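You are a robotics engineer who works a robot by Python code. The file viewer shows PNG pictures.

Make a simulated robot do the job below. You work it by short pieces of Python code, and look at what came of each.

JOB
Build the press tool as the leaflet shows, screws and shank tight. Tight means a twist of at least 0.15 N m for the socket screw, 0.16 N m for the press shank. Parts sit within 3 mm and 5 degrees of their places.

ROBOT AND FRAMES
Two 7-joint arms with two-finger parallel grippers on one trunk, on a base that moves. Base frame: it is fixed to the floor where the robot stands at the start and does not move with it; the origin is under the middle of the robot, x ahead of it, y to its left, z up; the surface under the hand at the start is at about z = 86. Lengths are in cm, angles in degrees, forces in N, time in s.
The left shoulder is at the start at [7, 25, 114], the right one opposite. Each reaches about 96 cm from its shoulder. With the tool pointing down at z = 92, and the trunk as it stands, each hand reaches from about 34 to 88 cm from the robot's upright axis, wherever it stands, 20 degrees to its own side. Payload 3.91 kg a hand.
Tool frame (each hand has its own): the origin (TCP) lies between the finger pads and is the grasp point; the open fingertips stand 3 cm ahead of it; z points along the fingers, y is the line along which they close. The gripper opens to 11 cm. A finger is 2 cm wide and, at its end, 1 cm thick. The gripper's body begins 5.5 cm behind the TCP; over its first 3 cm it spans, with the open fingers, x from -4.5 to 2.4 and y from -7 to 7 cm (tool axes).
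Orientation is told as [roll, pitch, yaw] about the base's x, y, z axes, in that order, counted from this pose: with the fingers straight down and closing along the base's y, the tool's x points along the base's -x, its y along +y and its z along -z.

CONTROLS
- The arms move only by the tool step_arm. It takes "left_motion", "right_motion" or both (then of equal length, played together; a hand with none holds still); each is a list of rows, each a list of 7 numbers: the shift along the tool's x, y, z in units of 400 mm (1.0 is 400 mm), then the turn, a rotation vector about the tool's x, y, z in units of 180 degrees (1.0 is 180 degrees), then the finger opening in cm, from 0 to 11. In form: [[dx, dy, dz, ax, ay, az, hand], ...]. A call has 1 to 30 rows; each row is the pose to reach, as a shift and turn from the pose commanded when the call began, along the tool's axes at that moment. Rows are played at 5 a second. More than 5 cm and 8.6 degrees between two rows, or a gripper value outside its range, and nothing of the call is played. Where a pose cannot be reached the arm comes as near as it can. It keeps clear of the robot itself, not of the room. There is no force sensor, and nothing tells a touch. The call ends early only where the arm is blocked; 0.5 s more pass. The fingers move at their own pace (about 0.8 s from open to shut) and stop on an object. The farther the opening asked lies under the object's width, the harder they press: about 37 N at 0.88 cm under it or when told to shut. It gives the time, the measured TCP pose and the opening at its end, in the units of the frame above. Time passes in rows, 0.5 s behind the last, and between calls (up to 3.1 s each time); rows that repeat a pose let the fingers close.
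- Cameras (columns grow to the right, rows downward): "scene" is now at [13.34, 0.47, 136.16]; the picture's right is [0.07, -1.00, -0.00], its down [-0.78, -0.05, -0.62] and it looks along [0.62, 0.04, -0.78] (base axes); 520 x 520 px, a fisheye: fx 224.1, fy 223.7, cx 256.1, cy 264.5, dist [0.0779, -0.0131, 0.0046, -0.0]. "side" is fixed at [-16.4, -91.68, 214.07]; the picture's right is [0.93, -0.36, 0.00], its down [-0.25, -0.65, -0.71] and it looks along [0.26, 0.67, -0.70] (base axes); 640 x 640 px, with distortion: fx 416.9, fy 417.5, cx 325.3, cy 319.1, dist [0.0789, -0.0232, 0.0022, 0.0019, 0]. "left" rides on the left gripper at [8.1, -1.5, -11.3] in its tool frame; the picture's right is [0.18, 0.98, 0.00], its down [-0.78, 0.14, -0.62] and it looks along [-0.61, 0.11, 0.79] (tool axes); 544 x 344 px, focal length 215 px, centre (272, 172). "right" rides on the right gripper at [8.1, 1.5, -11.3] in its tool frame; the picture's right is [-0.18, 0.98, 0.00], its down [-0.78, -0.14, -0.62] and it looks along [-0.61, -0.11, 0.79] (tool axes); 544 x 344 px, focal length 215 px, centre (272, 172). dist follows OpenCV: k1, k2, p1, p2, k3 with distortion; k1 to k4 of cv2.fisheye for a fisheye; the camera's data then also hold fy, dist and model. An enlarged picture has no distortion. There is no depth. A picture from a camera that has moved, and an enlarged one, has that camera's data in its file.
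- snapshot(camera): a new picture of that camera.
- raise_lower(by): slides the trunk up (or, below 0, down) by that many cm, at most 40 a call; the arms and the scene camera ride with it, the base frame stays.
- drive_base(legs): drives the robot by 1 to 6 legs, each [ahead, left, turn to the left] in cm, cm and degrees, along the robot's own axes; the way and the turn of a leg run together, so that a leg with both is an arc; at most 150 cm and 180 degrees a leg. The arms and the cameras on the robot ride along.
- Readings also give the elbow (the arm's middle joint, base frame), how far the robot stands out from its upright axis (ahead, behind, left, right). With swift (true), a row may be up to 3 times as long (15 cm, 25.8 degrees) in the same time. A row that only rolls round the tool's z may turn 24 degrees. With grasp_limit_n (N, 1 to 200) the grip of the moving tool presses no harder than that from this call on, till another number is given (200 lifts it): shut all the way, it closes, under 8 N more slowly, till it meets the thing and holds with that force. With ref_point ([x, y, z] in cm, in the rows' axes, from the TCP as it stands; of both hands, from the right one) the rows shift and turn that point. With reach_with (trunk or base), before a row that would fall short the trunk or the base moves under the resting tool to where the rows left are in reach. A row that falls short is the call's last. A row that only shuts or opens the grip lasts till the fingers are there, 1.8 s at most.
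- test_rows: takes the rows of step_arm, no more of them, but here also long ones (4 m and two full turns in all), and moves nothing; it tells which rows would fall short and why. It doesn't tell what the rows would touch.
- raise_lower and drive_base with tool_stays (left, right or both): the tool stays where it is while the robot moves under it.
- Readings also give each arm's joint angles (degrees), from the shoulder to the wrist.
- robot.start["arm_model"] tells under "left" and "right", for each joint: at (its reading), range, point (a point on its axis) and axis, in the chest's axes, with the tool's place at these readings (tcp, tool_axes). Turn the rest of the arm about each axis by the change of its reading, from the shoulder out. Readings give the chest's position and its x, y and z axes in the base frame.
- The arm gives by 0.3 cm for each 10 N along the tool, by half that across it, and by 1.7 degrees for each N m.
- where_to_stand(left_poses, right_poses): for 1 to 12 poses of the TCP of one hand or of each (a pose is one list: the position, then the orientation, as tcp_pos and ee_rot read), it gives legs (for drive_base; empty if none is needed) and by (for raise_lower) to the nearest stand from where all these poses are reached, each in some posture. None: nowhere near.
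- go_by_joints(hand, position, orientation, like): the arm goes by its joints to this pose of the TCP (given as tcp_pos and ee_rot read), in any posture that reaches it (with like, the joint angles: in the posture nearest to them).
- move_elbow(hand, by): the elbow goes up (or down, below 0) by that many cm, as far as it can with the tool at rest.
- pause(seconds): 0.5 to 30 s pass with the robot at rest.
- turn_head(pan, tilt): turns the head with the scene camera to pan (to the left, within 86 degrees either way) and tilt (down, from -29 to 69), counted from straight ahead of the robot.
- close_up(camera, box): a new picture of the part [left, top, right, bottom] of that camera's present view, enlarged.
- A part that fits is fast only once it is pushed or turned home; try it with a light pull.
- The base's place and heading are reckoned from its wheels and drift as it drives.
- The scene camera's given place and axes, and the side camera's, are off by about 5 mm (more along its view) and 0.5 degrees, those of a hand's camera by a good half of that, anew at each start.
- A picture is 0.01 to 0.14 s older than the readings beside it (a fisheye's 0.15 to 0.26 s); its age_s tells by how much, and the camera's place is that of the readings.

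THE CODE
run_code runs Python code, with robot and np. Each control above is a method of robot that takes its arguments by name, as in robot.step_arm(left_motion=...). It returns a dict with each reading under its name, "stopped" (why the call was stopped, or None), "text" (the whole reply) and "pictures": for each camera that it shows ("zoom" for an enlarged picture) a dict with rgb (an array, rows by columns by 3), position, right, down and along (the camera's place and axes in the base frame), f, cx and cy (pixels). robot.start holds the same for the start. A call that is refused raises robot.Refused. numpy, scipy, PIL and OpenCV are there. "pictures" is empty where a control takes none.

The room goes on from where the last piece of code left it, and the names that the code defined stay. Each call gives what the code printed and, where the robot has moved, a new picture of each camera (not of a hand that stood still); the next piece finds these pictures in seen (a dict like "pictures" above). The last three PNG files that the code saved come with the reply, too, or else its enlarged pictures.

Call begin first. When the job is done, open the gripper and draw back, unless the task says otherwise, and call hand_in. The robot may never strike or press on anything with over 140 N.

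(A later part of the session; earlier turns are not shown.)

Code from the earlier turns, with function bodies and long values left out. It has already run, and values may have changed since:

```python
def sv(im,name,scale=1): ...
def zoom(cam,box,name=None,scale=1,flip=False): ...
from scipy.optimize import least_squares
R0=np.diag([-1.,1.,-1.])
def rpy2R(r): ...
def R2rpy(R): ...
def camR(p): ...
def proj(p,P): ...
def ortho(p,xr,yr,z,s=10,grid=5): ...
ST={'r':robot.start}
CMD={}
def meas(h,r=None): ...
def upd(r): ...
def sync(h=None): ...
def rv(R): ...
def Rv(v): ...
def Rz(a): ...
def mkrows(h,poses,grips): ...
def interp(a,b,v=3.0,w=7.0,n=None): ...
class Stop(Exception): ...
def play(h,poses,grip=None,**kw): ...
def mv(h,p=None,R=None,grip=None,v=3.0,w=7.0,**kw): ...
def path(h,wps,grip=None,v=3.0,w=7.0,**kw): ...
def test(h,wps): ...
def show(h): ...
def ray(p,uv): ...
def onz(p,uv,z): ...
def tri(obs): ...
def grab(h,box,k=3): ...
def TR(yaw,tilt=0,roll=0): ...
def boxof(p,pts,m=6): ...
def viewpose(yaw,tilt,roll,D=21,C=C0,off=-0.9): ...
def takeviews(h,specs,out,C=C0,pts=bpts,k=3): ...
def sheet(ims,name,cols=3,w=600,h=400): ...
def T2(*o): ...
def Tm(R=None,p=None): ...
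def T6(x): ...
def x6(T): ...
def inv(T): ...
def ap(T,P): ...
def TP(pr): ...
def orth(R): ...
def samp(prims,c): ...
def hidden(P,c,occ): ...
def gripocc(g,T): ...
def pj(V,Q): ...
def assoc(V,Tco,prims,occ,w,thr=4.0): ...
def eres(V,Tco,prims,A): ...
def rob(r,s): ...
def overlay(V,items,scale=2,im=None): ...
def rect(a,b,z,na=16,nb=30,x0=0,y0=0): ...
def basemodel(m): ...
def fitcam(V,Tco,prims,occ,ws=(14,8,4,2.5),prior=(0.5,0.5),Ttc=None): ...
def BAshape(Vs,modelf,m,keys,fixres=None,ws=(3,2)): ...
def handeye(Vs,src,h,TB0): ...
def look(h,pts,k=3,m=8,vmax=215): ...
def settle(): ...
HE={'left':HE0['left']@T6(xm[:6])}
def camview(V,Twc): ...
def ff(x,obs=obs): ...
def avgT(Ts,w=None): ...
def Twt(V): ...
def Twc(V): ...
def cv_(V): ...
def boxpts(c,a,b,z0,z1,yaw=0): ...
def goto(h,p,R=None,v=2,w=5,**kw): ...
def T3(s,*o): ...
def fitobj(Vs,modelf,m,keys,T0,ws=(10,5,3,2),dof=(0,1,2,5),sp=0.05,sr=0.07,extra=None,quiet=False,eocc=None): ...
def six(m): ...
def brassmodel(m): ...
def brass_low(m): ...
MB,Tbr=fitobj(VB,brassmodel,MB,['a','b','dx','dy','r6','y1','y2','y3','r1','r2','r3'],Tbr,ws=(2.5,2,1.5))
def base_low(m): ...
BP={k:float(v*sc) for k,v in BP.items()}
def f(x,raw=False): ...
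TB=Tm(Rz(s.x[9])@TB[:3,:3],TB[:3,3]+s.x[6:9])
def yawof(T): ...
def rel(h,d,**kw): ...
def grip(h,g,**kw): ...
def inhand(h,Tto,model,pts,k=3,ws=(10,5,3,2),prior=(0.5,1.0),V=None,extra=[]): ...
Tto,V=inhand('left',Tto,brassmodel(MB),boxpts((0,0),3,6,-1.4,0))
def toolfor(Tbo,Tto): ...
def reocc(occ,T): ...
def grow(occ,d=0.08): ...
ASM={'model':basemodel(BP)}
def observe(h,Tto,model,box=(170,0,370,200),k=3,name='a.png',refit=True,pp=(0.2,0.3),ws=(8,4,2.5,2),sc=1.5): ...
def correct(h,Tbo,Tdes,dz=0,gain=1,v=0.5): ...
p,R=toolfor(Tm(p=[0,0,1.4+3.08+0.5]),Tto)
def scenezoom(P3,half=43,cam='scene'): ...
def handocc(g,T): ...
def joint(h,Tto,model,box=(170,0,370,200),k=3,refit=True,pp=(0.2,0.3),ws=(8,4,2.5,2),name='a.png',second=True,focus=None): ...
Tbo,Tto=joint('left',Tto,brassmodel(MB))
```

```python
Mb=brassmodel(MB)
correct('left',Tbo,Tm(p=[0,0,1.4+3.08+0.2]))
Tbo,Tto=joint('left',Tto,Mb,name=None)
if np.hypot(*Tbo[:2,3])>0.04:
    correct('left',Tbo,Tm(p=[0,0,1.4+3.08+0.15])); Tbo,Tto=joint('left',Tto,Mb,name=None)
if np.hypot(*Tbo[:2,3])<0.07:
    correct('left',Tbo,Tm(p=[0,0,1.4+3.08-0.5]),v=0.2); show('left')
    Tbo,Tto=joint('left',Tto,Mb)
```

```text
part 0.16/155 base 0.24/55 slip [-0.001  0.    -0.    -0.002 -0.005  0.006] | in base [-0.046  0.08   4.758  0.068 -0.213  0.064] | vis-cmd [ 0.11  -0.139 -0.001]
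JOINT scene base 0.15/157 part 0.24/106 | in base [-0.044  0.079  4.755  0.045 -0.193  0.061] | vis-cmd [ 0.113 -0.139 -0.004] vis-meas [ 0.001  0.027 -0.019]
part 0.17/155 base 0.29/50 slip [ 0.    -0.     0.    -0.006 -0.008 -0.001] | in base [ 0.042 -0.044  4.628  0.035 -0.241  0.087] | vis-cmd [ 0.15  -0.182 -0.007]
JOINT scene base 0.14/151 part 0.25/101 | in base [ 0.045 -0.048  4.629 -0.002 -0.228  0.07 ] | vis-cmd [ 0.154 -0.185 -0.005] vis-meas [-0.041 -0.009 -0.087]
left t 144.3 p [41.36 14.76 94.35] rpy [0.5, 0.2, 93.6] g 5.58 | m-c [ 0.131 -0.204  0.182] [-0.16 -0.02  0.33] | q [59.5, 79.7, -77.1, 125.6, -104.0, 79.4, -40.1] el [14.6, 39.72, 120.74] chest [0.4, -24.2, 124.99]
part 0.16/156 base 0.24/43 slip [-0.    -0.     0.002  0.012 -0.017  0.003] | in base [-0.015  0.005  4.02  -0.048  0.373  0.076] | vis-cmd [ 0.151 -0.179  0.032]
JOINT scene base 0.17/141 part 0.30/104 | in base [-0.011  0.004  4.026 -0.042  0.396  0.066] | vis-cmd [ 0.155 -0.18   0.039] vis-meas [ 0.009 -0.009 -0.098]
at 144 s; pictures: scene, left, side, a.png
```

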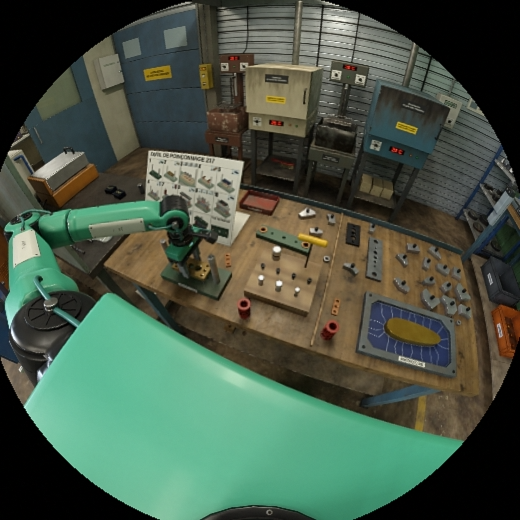

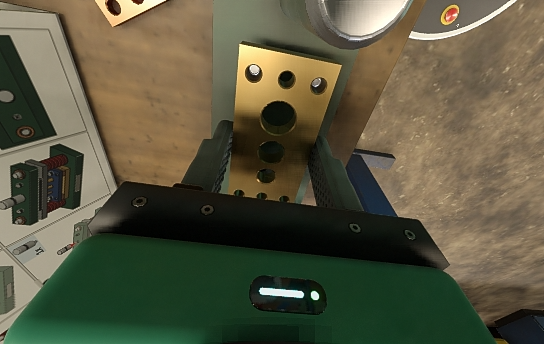

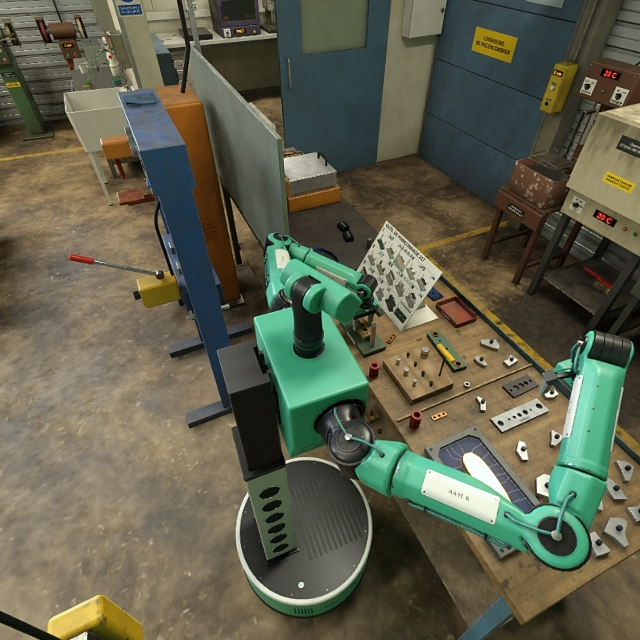

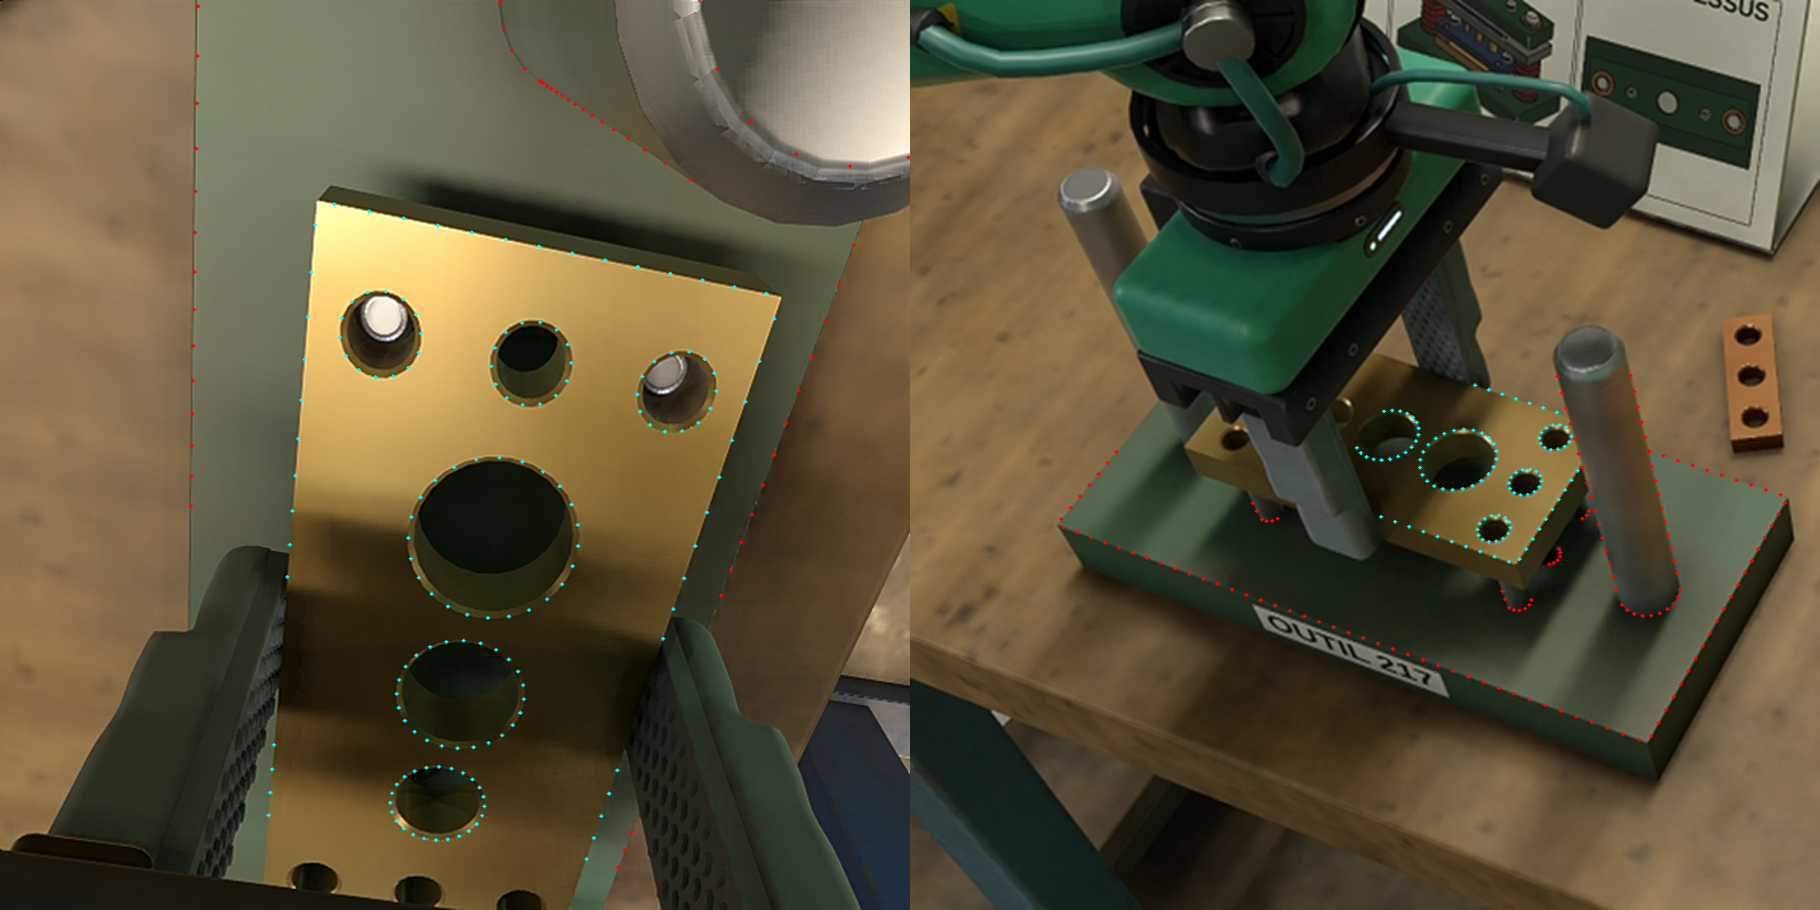

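```python
def lower(h,dz,v=0.2):
    rel(h,[0,0,-dz],v=v); settle(); p,R=meas(h); print('m-c',p-CMD[h][0],'g',ST['r'][h+'_grip_width']); return p-CMD[h][0]
for dz in (0.9,0.9):
    d=lower('left',dz)
    if d[2]>0.5: break
Tbo,Tto=joint('left',Tto,Mb)
```

```text
m-c [ 0.201 -0.244  0.062] g 5.58
m-c [ 0.181 -0.274 -0.018] g 5.58
part 0.15/145 base 0.36/58 slip [ 0.001 -0.001  0.002 -0.03  -0.005 -0.001] | in base [-0.017 -0.014  2.164  0.045  0.274  0.046] | vis-cmd [ 0.146 -0.201 -0.025]
JOINT scene base 0.17/141 part 0.25/96 | in base [-0.013 -0.013  2.174  0.065  0.29   0.023] | vis-cmd [ 0.151 -0.2   -0.016] vis-meas [-0.022  0.012 -0.01 ]
at 148 s; pictures: scene, left, side, a.png
```

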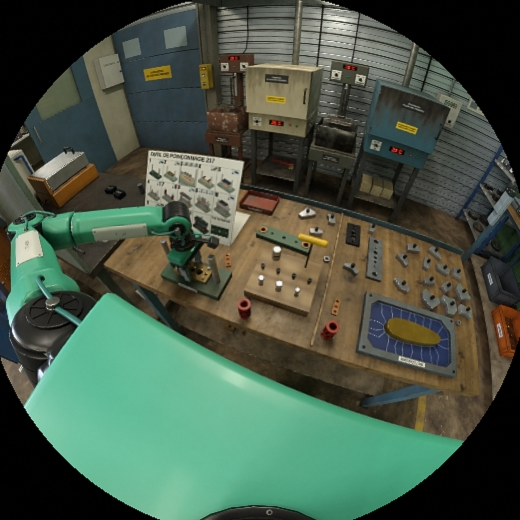

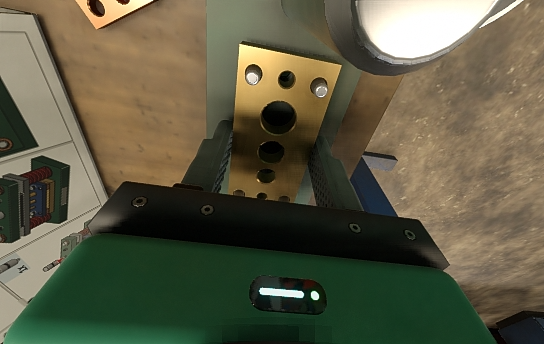

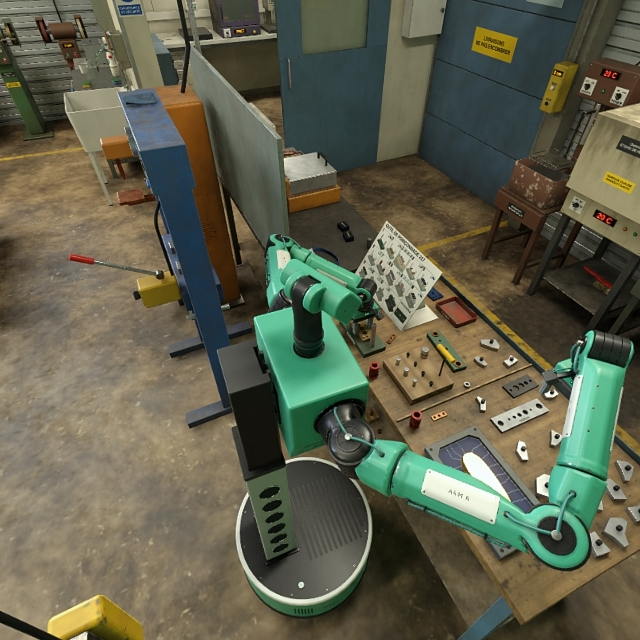

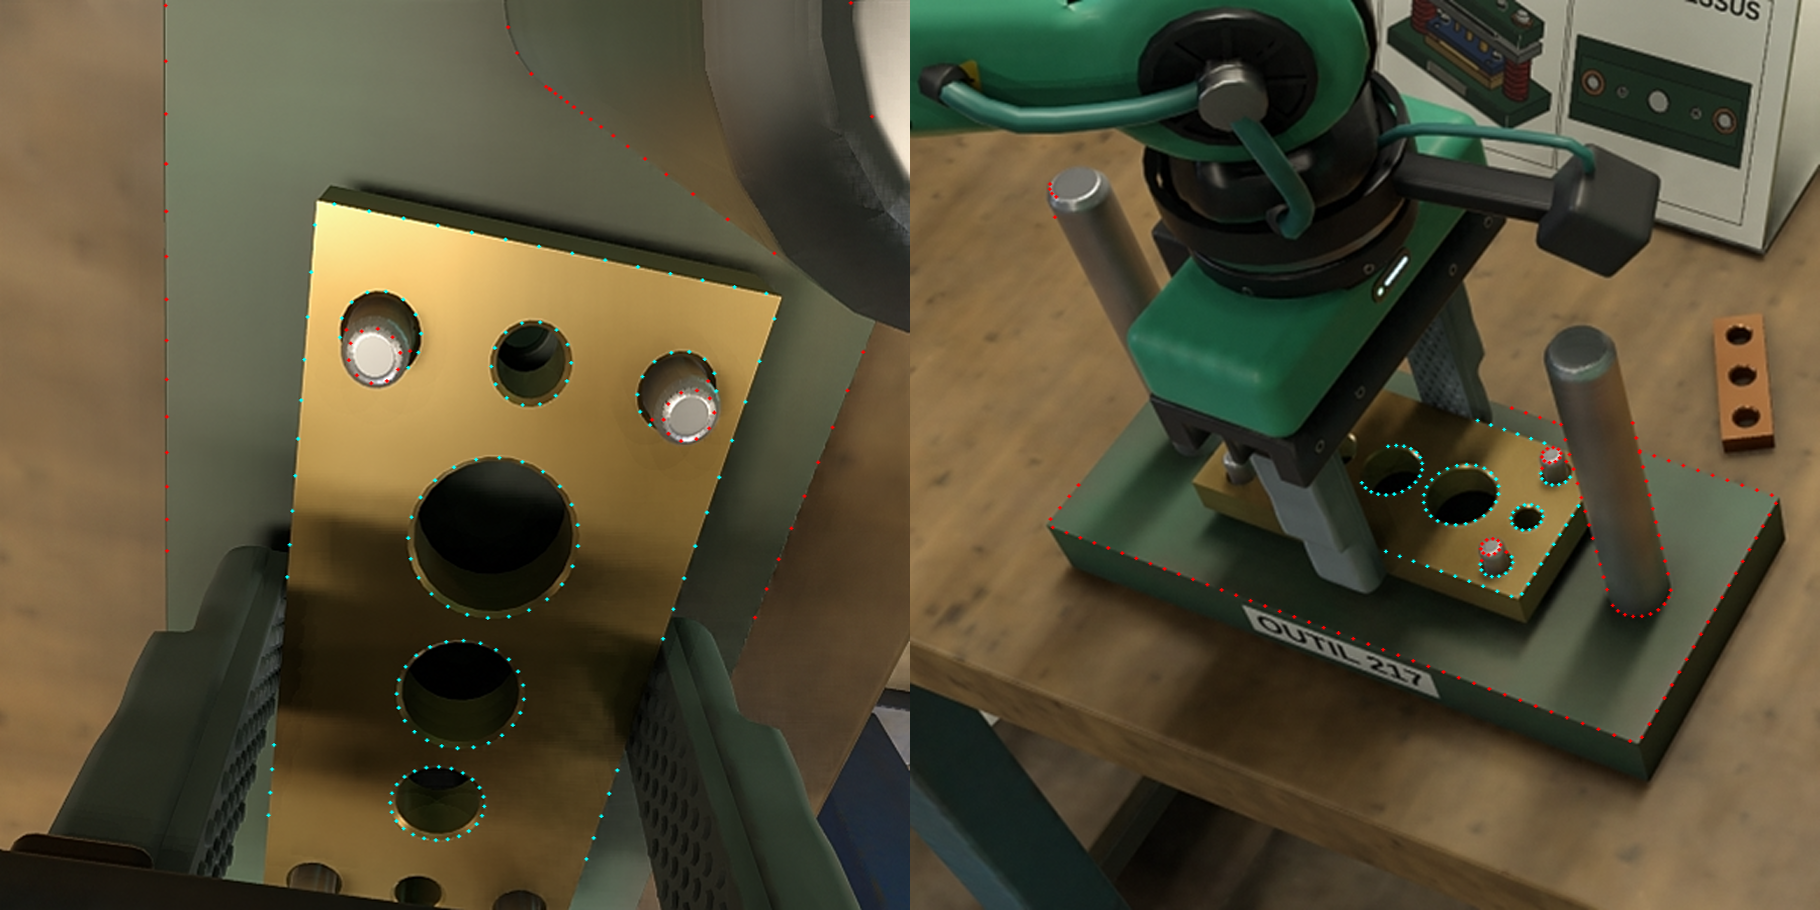

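```python
lower('left',1.15)
Tbo,Tto=joint('left',Tto,Mb,name=None)
rel('left',[0,0,0.25],v=0.3)
print(grip('left',7.0))
rel('left',[0,0,6],v=1.5); settle()
V=grab('left',(170,0,370,200),3); sv(V['rgb'],'a.png',1.5)
rel('left',[0,0,10],v=2); show('left')
```

```text
m-c [ 0.131 -0.234  0.402] g 5.58
part 0.14/142 base 0.24/72 slip [-0.001  0.001 -0.001 -0.061 -0.009  0.006] | in base [-0.004 -0.014  1.429  0.008  0.095 -0.072] | vis-cmd [ 0.154 -0.203  0.391]
JOINT scene base 0.15/142 part 0.25/97 | in base [-0.003 -0.014  1.432  0.005  0.092 -0.088] | vis-cmd [ 0.155 -0.202  0.394] vis-meas [0.02  0.009 0.011]
6.99
left t 155.4 p [ 41.33  14.91 107.5 ] rpy [0.5, 0.2, 93.5] g 6.98 | m-c [ 0.101 -0.054  0.032] [-0.16 -0.02  0.23] | q [70.4, 82.0, -66.6, 128.7, -89.4, 94.9, -40.5] el [13.91, 40.24, 123.62] chest [0.29, -24.22, 125.3]
at 155 s; pictures: scene, left, side, a.png
```

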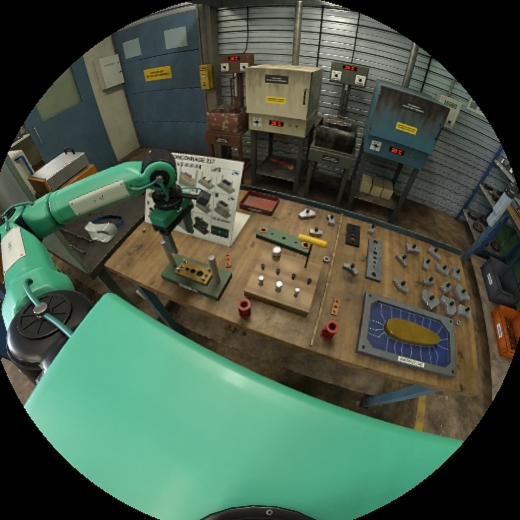

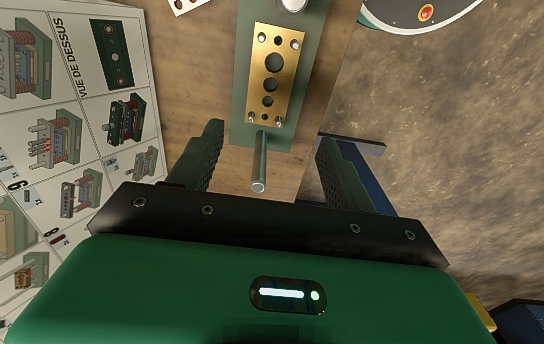

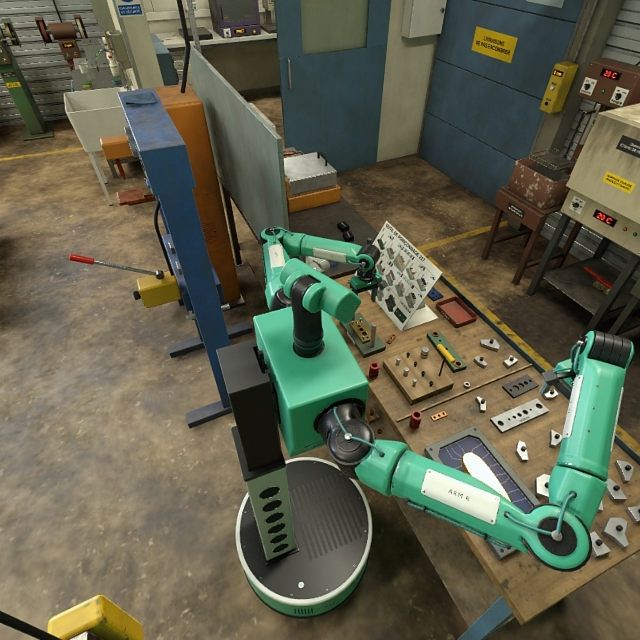

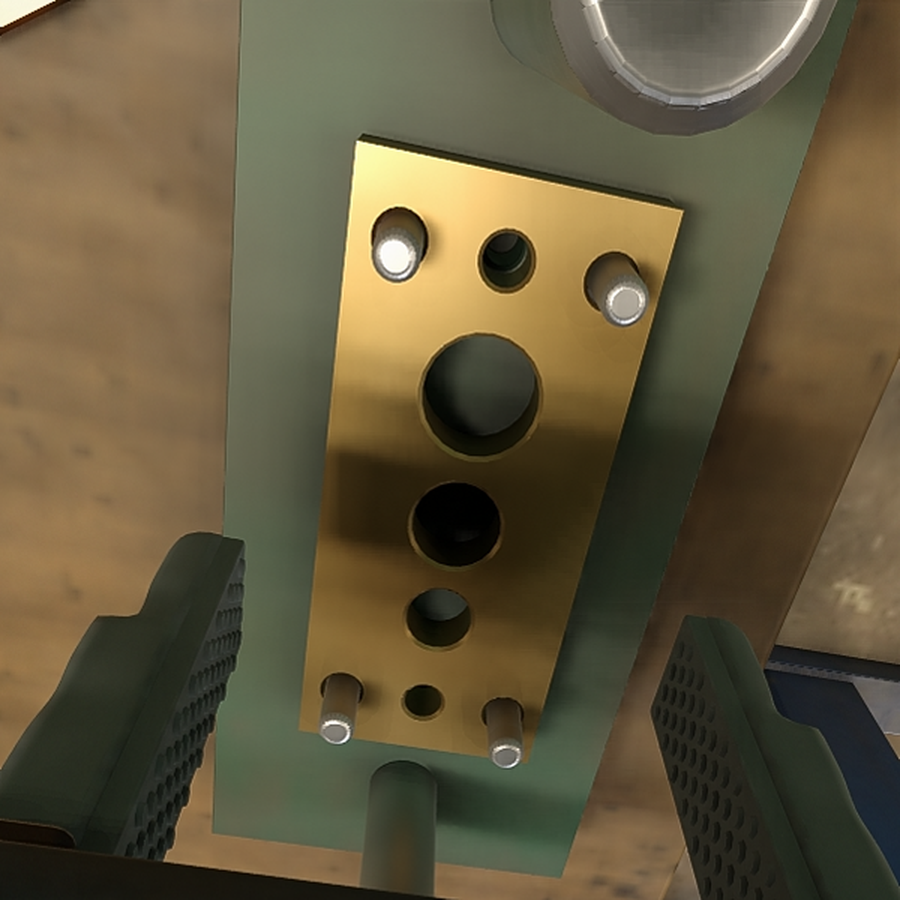

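```python
def shift(model,d):
    d=np.array(d,float); pr=[];oc=[]
    for q in model[0]:
        if q[0]=='l': pr.append(('l',np.array(q[1])+d,np.array(q[2])+d,q[3]))
        elif q[0]=='c': pr.append(('c',np.array(q[1])+d)+tuple(q[2:]))
        else: pr.append(('s',np.array(q[1])+d[:2],q[2],q[3]+d[2],q[4]+d[2],q[5]))
    for o in model[1]:
        if o[0]=='b': oc.append(('b',np.array(o[1])+d,np.array(o[2])+d))
        else: oc.append(('y',np.array(o[1])+d[:2],o[2],o[3]+d[2],o[4]+d[2]))
    return pr,oc
def union(*ms): return sum([m[0] for m in ms],[]),sum([m[1] for m in ms],[])
def basemodel2(m):
    pr,oc=basemodel(m)
    pr=[q for q in pr if not(q[0]=='c' and q[1][2]>1)]   # top faces have soft, doubled rims
    for sy,r in((-1,m['rR']),(1,m['rL'])): pr.append(('c',(0,sy*m['py'],m['ph']-0.27),r,12,'far'))
    return pr[:-2],oc
ZB=1.41
ASM['model']=union(basemodel2(BP),shift(brassmodel(MB),[0,0,ZB]))
goto('left',[46,40,107],TR(60)); goto('left',[50,48,99],TR(40),grip=3.5); settle(); show('left')
bpt=boxpts((50.8,49.3),2,2,86,88)
U1=look('left',bpt,6)
goto('left',[48,49.5,97],TR(110)); settle(); show('left')
U2=look('left',bpt,6)
sheet([U1['rgb'],U2['rgb']],'a.png',2,816,816); print(U1['rgb'].shape,U2['rgb'].shape)
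```

```text
left t 161.3 p [50.17 48.06 99.16] rpy [0.0, 0.1, 40.3] g 3.49 | m-c [0.17 0.06 0.16] [-0.06  0.08  0.3 ] | q [60.9, 81.9, -66.2, 73.6, -92.3, 83.7, -148.8] el [13.73, 39.99, 122.3] chest [0.35, -24.14, 125.36]
left t 165.0 p [48.06 49.4  97.07] rpy [0.1, 0.0, 110.0] g 3.49 | m-c [ 0.06 -0.1   0.07] [-0.03  0.09 -0.  ] | q [56.3, 83.7, -65.5, 73.5, -90.7, 80.3, -81.1] el [12.53, 40.21, 122.74] chest [0.33, -24.14, 125.36]
(426, 540, 3) (492, 540, 3)
at 165 s; pictures: scene, left, side, a.png
```

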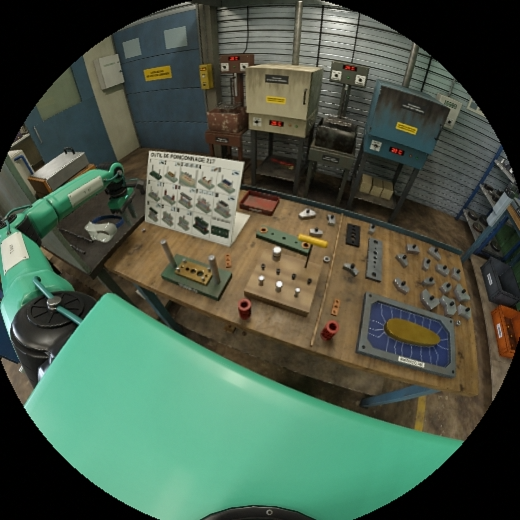

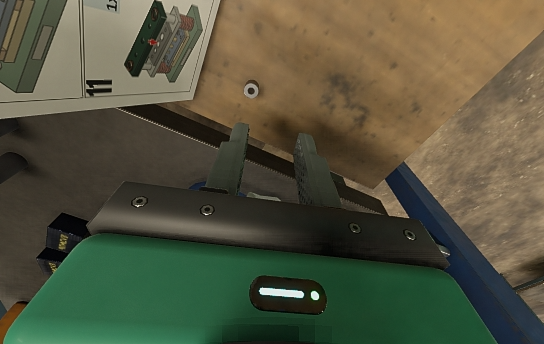

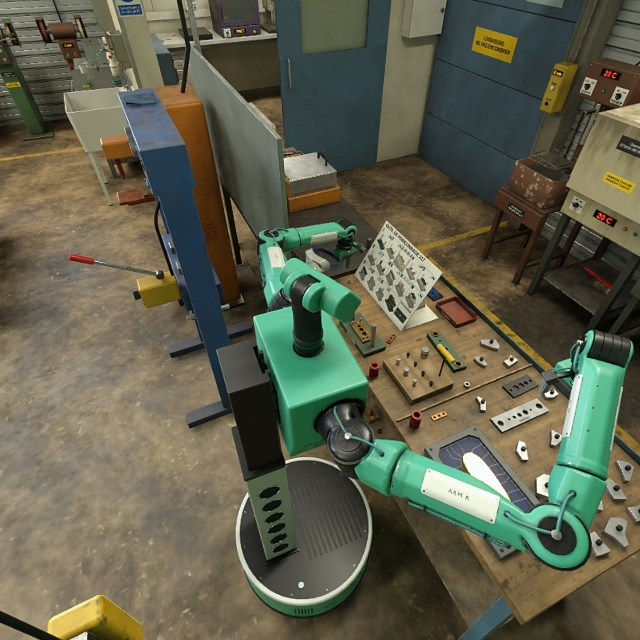

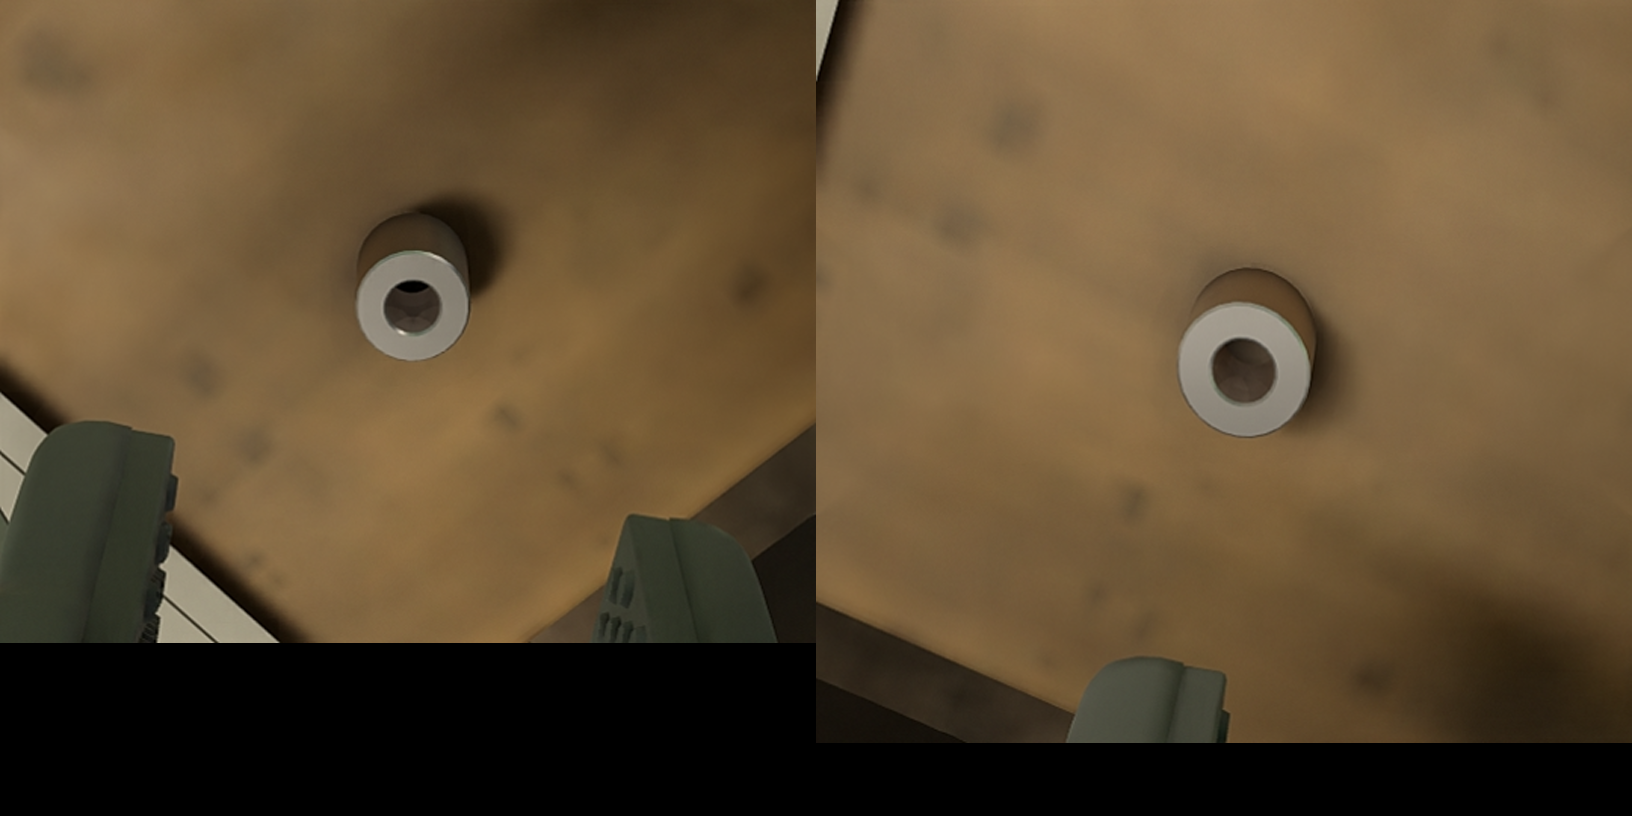

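```python
s_=816/540
X,e=T3(s_,(U1,413,307),(U2,1244-816,371)); print(X,e)
def bushmodel(m):
    return [('c',(0,0,0),m['rt'],28),('c',(0,0,0),m['ri'],20),('s',(0,0),m['r'],-m['t']+0.1,-0.1,6),('c',(0,0,-m['t']+0.03),m['r'],12,'near')],[('y',(0,0),m['r']-0.02,-m['t']+0.05,-0.03)]
MS=dict(r=0.69,rt=0.66,ri=0.34,t=1.4)
MS,Ts=fitobj([U1,U2],bushmodel,MS,['r','rt','ri','t'],Tm(p=X),dof=(0,1,2),ws=(8,4,2.5))
sheet([overlay(v,[(v['Tco'],*bushmodel(MS))],1.5) for v in (U1,U2)],'a.png',2,816,740)
```

```text
[50.595 49.058 87.488] [0.001 0.001]
med 0.23 n [72, 72] pose [50.598 49.077 87.416  0.     0.     0.   ] {'r': 0.694, 'rt': 0.685, 'ri': 0.332, 't': 1.297}
at 165 s; pictures: a.png
```

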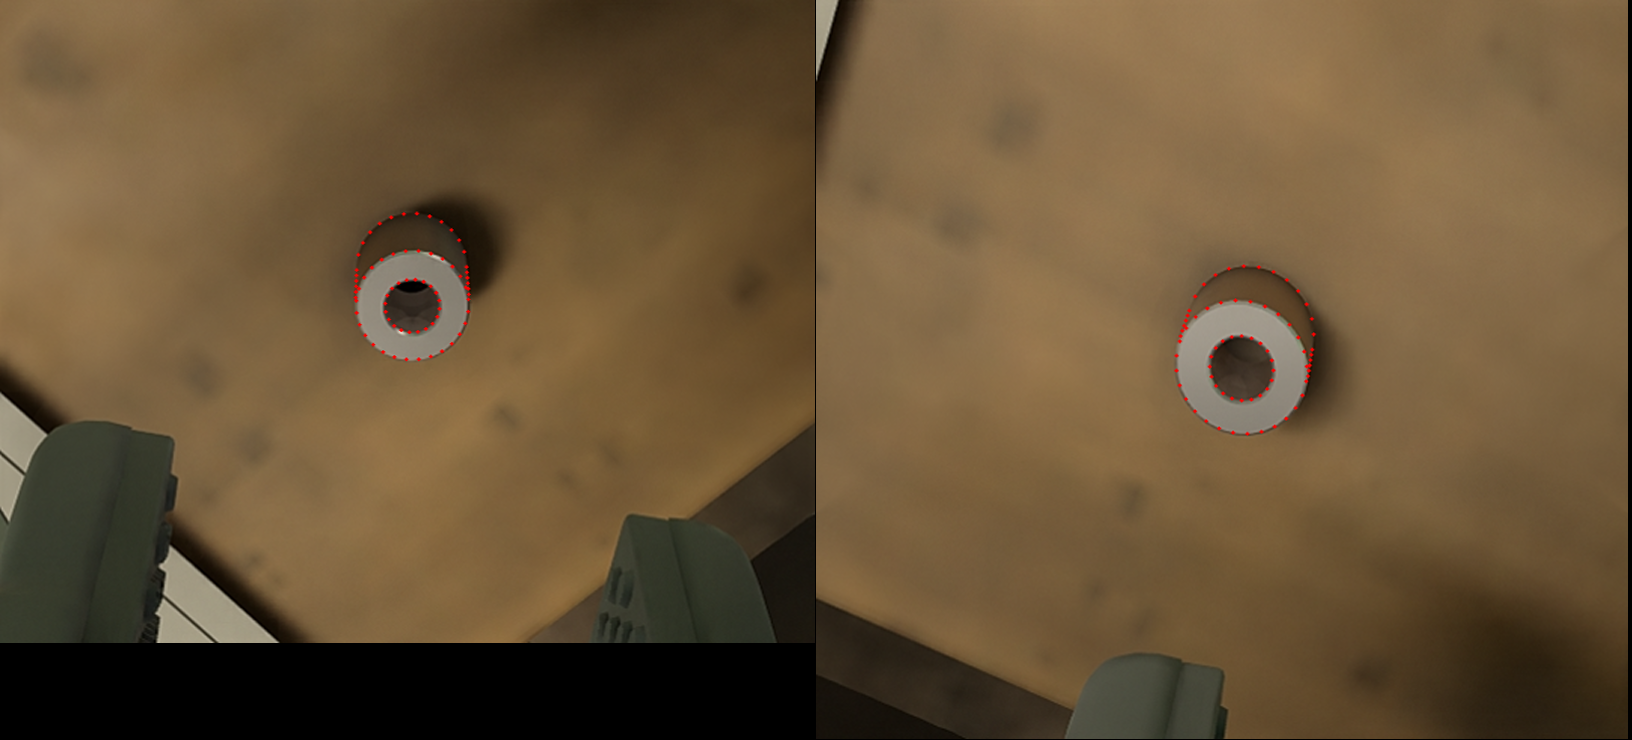

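```python
def seeobj(h,Two,model,pts,k=4,dof=(0,1,2),sz=0.05,ws=(12,6,3,2),name=None,sxy=0.5,eocc=[]):
    """where the object is in the tool frame; its world height is trusted to sz"""
    V=look(h,ap(Two,pts),k); W=inv(Twc(V)); x=np.zeros(6); idx=list(dof); sg=np.array([sxy,sxy,sz,0.1,0.1,3.0])[idx]
    def un(y):
        d=np.zeros(6); d[idx]=y; return W@Two@T6(d)
    y=np.zeros(len(idx))
    for w in ws:
        T=un(y); A=assoc(V,T,model[0],model[1]+eocc+gripocc(V['g'],HE[h]@T),w)
        y=least_squares(lambda y:np.r_[rob(eres(V,un(y),model[0],A),max(w/5,0.5))*A['wt'],y/sg],y).x
    T=un(y); V['Tco']=T; ST['V']=V
    print('see: med %.2f n %d'%(np.median(abs(eres(V,T,model[0],A))),len(A['k'])),'shift',y)
    if name: sv(overlay(V,[(T,model[0],model[1]+eocc+gripocc(V['g'],HE[h]@T))],1.5),name)
    return HE[h]@T
def tocmd(h,Tto,Tdes,up=0,v=1,rot=True):
    """move so that the object, now at Tto in the tool frame, comes to Tdes; stay 'up' cm above"""
    T=TP(CMD[h])@Tto@inv(Tdes)
    if not rot: T=Tm(CMD[h][1],CMD[h][0]+CMD[h][1]@(Tto[:3,3]-Tdes[:3,3]))
    mv(h,T[:3,3]+[0,0,up],T[:3,:3],v=v,w=4); settle()
def pick(h,Two,model,pts,R,at,opening,k=4,dof=(0,1,2),hover=(2.2,0.0),limit=200,name='a.png',eocc=[]):
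    """at: where the object's origin is to lie in the tool frame"""
    Tdes=Tm(R.T@Two[:3,:3],at); p=Two[:3,3]-R@np.array(at)
    goto(h,p+[0,0,hover[0]],R,grip=opening); settle()
    for up in hover[1:]:
        Tto=seeobj(h,Two,model,pts,k,dof,eocc=eocc); print(' in tool',Tto[:3,3]); Two=Twt(ST['V'])@Tto
        tocmd(h,Tto,Tdes,up,v=0.7,rot=(5 in dof))
    Tto=seeobj(h,Two,model,pts,k,dof,name=name,eocc=eocc); print(' in tool',Tto[:3,3],'turn',rv(Tto[:3,:3]@Tdes[:3,:3].T)); show(h)
    return Tto,Tdes
MS['t']=1.35; Ms=bushmodel(MS); small=boxpts((0,0),1.3,1.3,-1.5,0)
Tto,Tdes=pick('left',Ts,Ms,small,TR(93),[-0.2,0,2.35],3.0,k=6)
```

```text
see: med 0.55 n 72 shift [0.034 0.022 0.015]
 in tool [-0.315 -0.009  4.469]
see: med 0.48 n 72 shift [-0.035 -0.015  0.019]
 in tool [-0.156  0.111  2.467] turn [ 0.131 -0.19  -0.079]
left t 168.2 p [50.75 48.92 89.95] rpy [0.1, 0.2, 93.0] g 3.0 | m-c [ 0.139 -0.073  0.103] [-0.2   0.09 -0.  ] | q [56.3, 77.0, -71.7, 65.8, -90.5, 73.6, -99.6] el [16.17, 39.33, 119.99] chest [0.34, -24.1, 125.11]
at 168 s; pictures: scene, left, side, a.png
```

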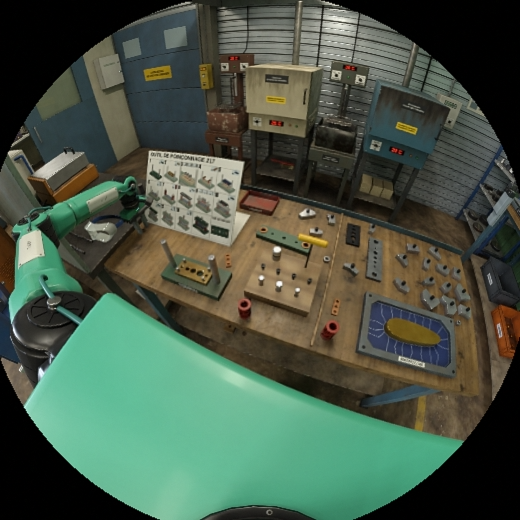

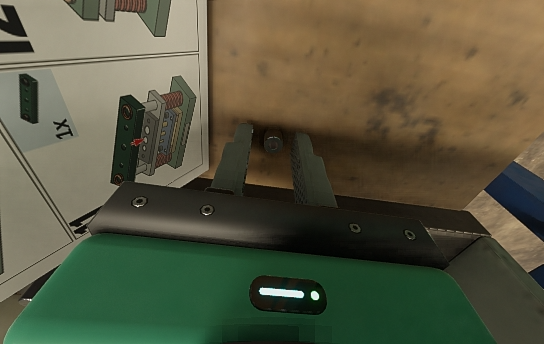

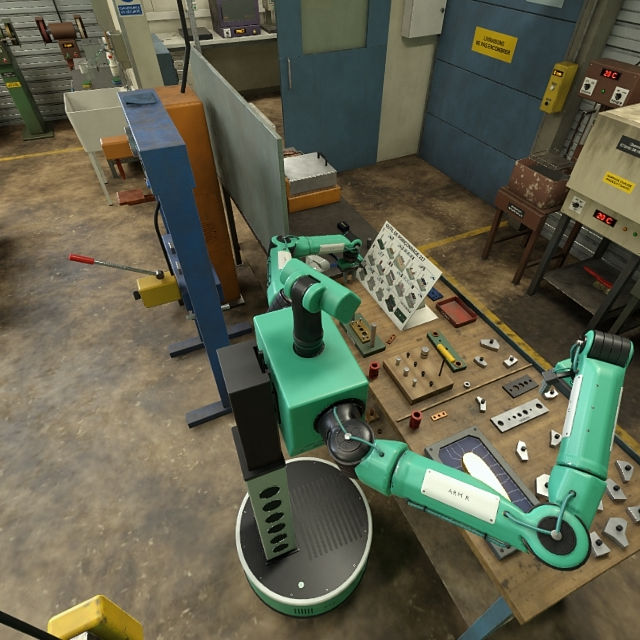

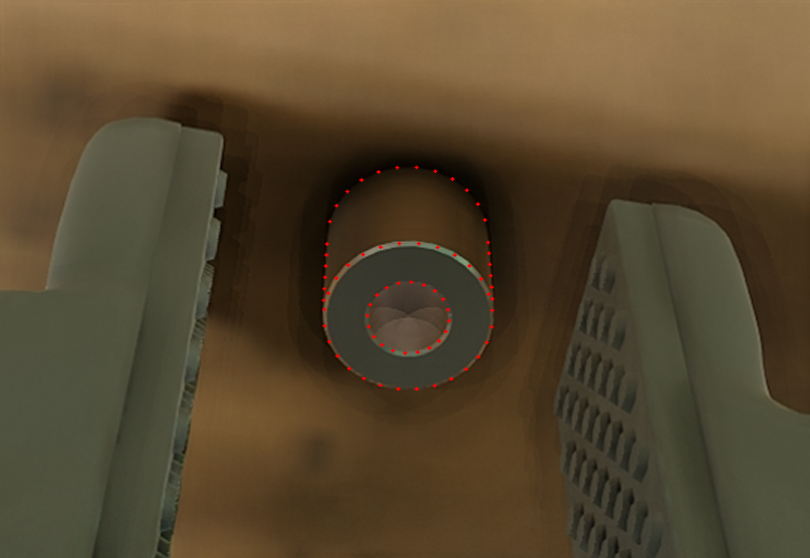

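```python
tocmd('left',Tto,Tdes,0,v=0.3,rot=False)
Tto=seeobj('left',Ts,Ms,small,6); print(Tto[:3,3])
print(grip('left',0))
Tto[1,3]=0
rel('left',[0,0,3],v=1); settle()
Tto,V=inhand('left',Tto,Ms,small,k=6,prior=(0.1,0.3),ws=(6,3,2)); print(Tto[:3,3],rv(Tto[:3,:3]@Tdes[:3,:3].T))
sv(overlay(V,[(V['Tcp'],*Ms)],1.5),'a.png')
```

```text
see: med 0.65 n 71 shift [0.029 0.028 0.004]
[-0.171 -0.071  2.3  ]
1.24
in hand: med 0.57 n 41 change [ 0.001  0.094 -0.003  0.188 -0.051 -0.001]
[-0.265 -0.006  2.302] [ 0.15  -0.366 -0.028]
at 172 s; pictures: scene, left, side, a.png
```

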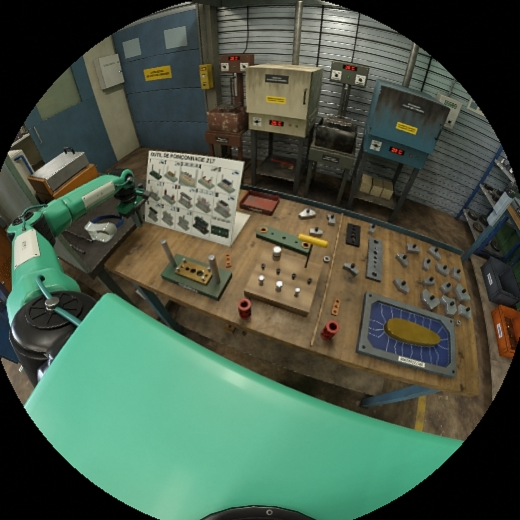

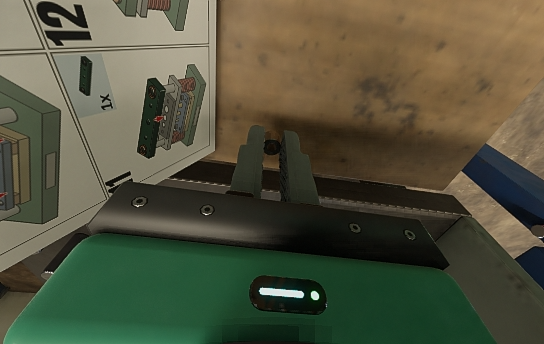

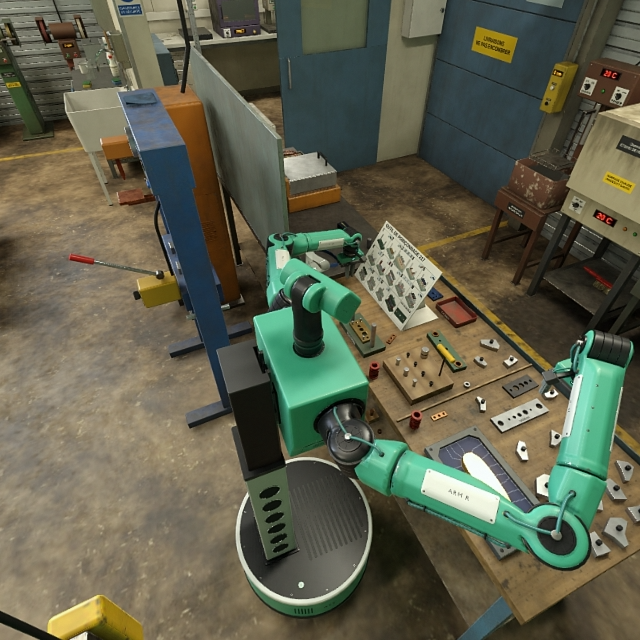

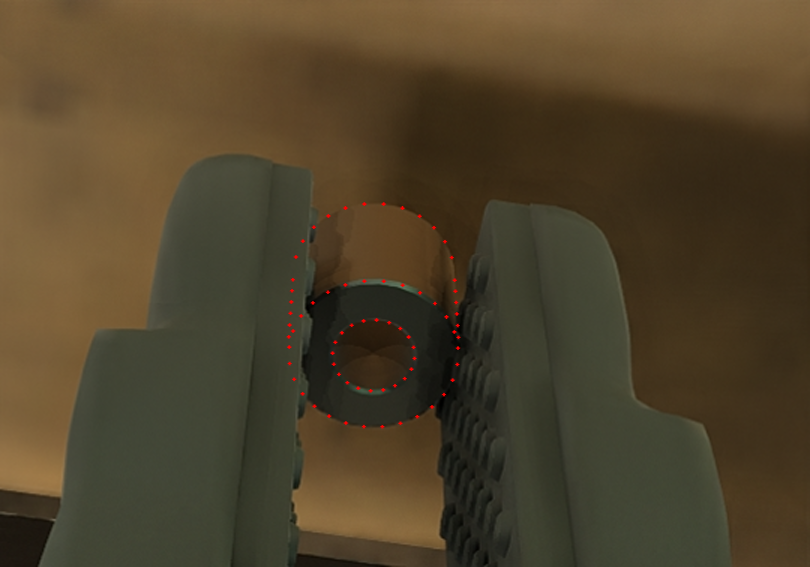

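```python
def servo(h,Tto,model,Tdes,tol=0.035,n=4,name='a.png',rot=True,fn=None,**kw):
    fn=fn or joint
    for i in range(n+1):
        Tbo,Tto=fn(h,Tto,model,name=name,**kw)
        e=Tbo[:3,3]-Tdes[:3,3]; er=rv(Tbo[:3,:3]@Tdes[:3,:3].T)
        if (np.hypot(*e[:2])<tol and abs(e[2])<0.12 and (not rot or abs(er).max()<0.45)) or i==n: break
        g=0.65 if np.linalg.norm(e)<0.15 else 1.0
        D=Tm(Rv(-er*(0.6 if abs(er).max()<0.6 else 1)*(1 if rot else 0))@Tbo[:3,:3],Tbo[:3,3]-g*e)
        correct(h,Tbo,D,v=0.7)
    return Tbo,Tto
def carry(h,Tbo,Tto,zsafe=106,above=2.0):
    p,R=toolfor(Tbo,Tto); c=CMD[h][0]
    if c[2]<zsafe: goto(h,[c[0],c[1],zsafe])
    goto(h,[p[0],p[1],max(zsafe,p[2]+above)],R); goto(h,p+[0,0,above],R,v=1.5); settle(); show(h)
goto('left',[48,47,100])
Td=Tm(p=[0,2.5,ZB+1.37+0.2])
carry('left',Td,Tto,above=1.0)
Tbo,Tto=servo('left',Tto,Ms,Td,rot=False,box=(212,40,332,190),k=4,pp=(0.03,0.1),ws=(8,4,2.5,2))
```

```text
left t 180.4 p [41.18 16.87 94.78] rpy [0.0, 0.5, 96.6] g 1.24 | m-c [-0.075 -0.224  0.037] [-0.12 -0.16  0.13] | q [51.8, 82.5, -69.1, 124.6, -103.5, 78.3, -41.1] el [12.74, 40.25, 121.73] chest [0.29, -24.28, 125.47]
part 0.51/43 base 0.16/138 slip [-0.007 -0.003  0.002  0.004  0.007  0.008] | in base [-0.112  2.406  3.994 -0.13  -0.17   0.09 ] | vis-cmd [-0.106 -0.092  0.013]
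JOINT scene base 0.22/299 part 0.40/12 | in base [-0.112  2.407  3.992 -0.133 -0.186  0.08 ] | vis-cmd [-0.107 -0.091  0.011] vis-meas [-0.01   0.071 -0.022]
part 0.39/42 base 0.17/134 slip [ 0.002  0.    -0.004  0.005 -0.008 -0.001] | in base [ 0.155  2.548  3.016 -0.072 -0.178  0.087] | vis-cmd [ 0.043 -0.037  0.051]
JOINT scene base 0.24/283 part 0.46/12 | in base [ 0.156  2.549  3.015 -0.08  -0.176  0.075] | vis-cmd [ 0.044 -0.036  0.049] vis-meas [ 0.004 -0.115  0.012]
part 0.46/42 base 0.17/125 slip [ 0.     0.003 -0.004  0.008 -0.004  0.001] | in base [ 0.07   2.481  2.932 -0.107 -0.161  0.082] | vis-cmd [ 0.116 -0.052  0.005]
JOINT scene base 0.24/278 part 0.85/12 | in base [ 0.07   2.482  2.928 -0.108 -0.156  0.081] | vis-cmd [ 0.115 -0.05   0.002] vis-meas [-0.028  0.006 -0.059]
part 0.51/42 base 0.16/127 slip [-0.     0.001 -0.002  0.007 -0.002  0.001] | in base [ 0.003  2.545  2.99  -0.077 -0.174  0.085] | vis-cmd [ 0.09  -0.002  0.031]
JOINT scene base 0.25/283 part 0.22/12 | in base [ 0.002  2.546  2.986 -0.081 -0.169  0.081] | vis-cmd [ 0.09  -0.002  0.027] vis-meas [ 0.014  0.034 -0.038]
part 0.47/42 base 0.16/128 slip [-0.     0.001 -0.002  0.004 -0.001  0.   ] | in base [-0.073  2.483  3.002 -0.049 -0.156  0.081] | vis-cmd [ 0.019 -0.041  0.049]
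JOINT scene base 0.24/284 part 0.34/12 | in base [-0.073  2.484  3.002 -0.054 -0.153  0.077] | vis-cmd [ 0.019 -0.04   0.049] vis-meas [ 0.038 -0.05  -0.054]
at 185 s; pictures: scene, left, side, a.png
```

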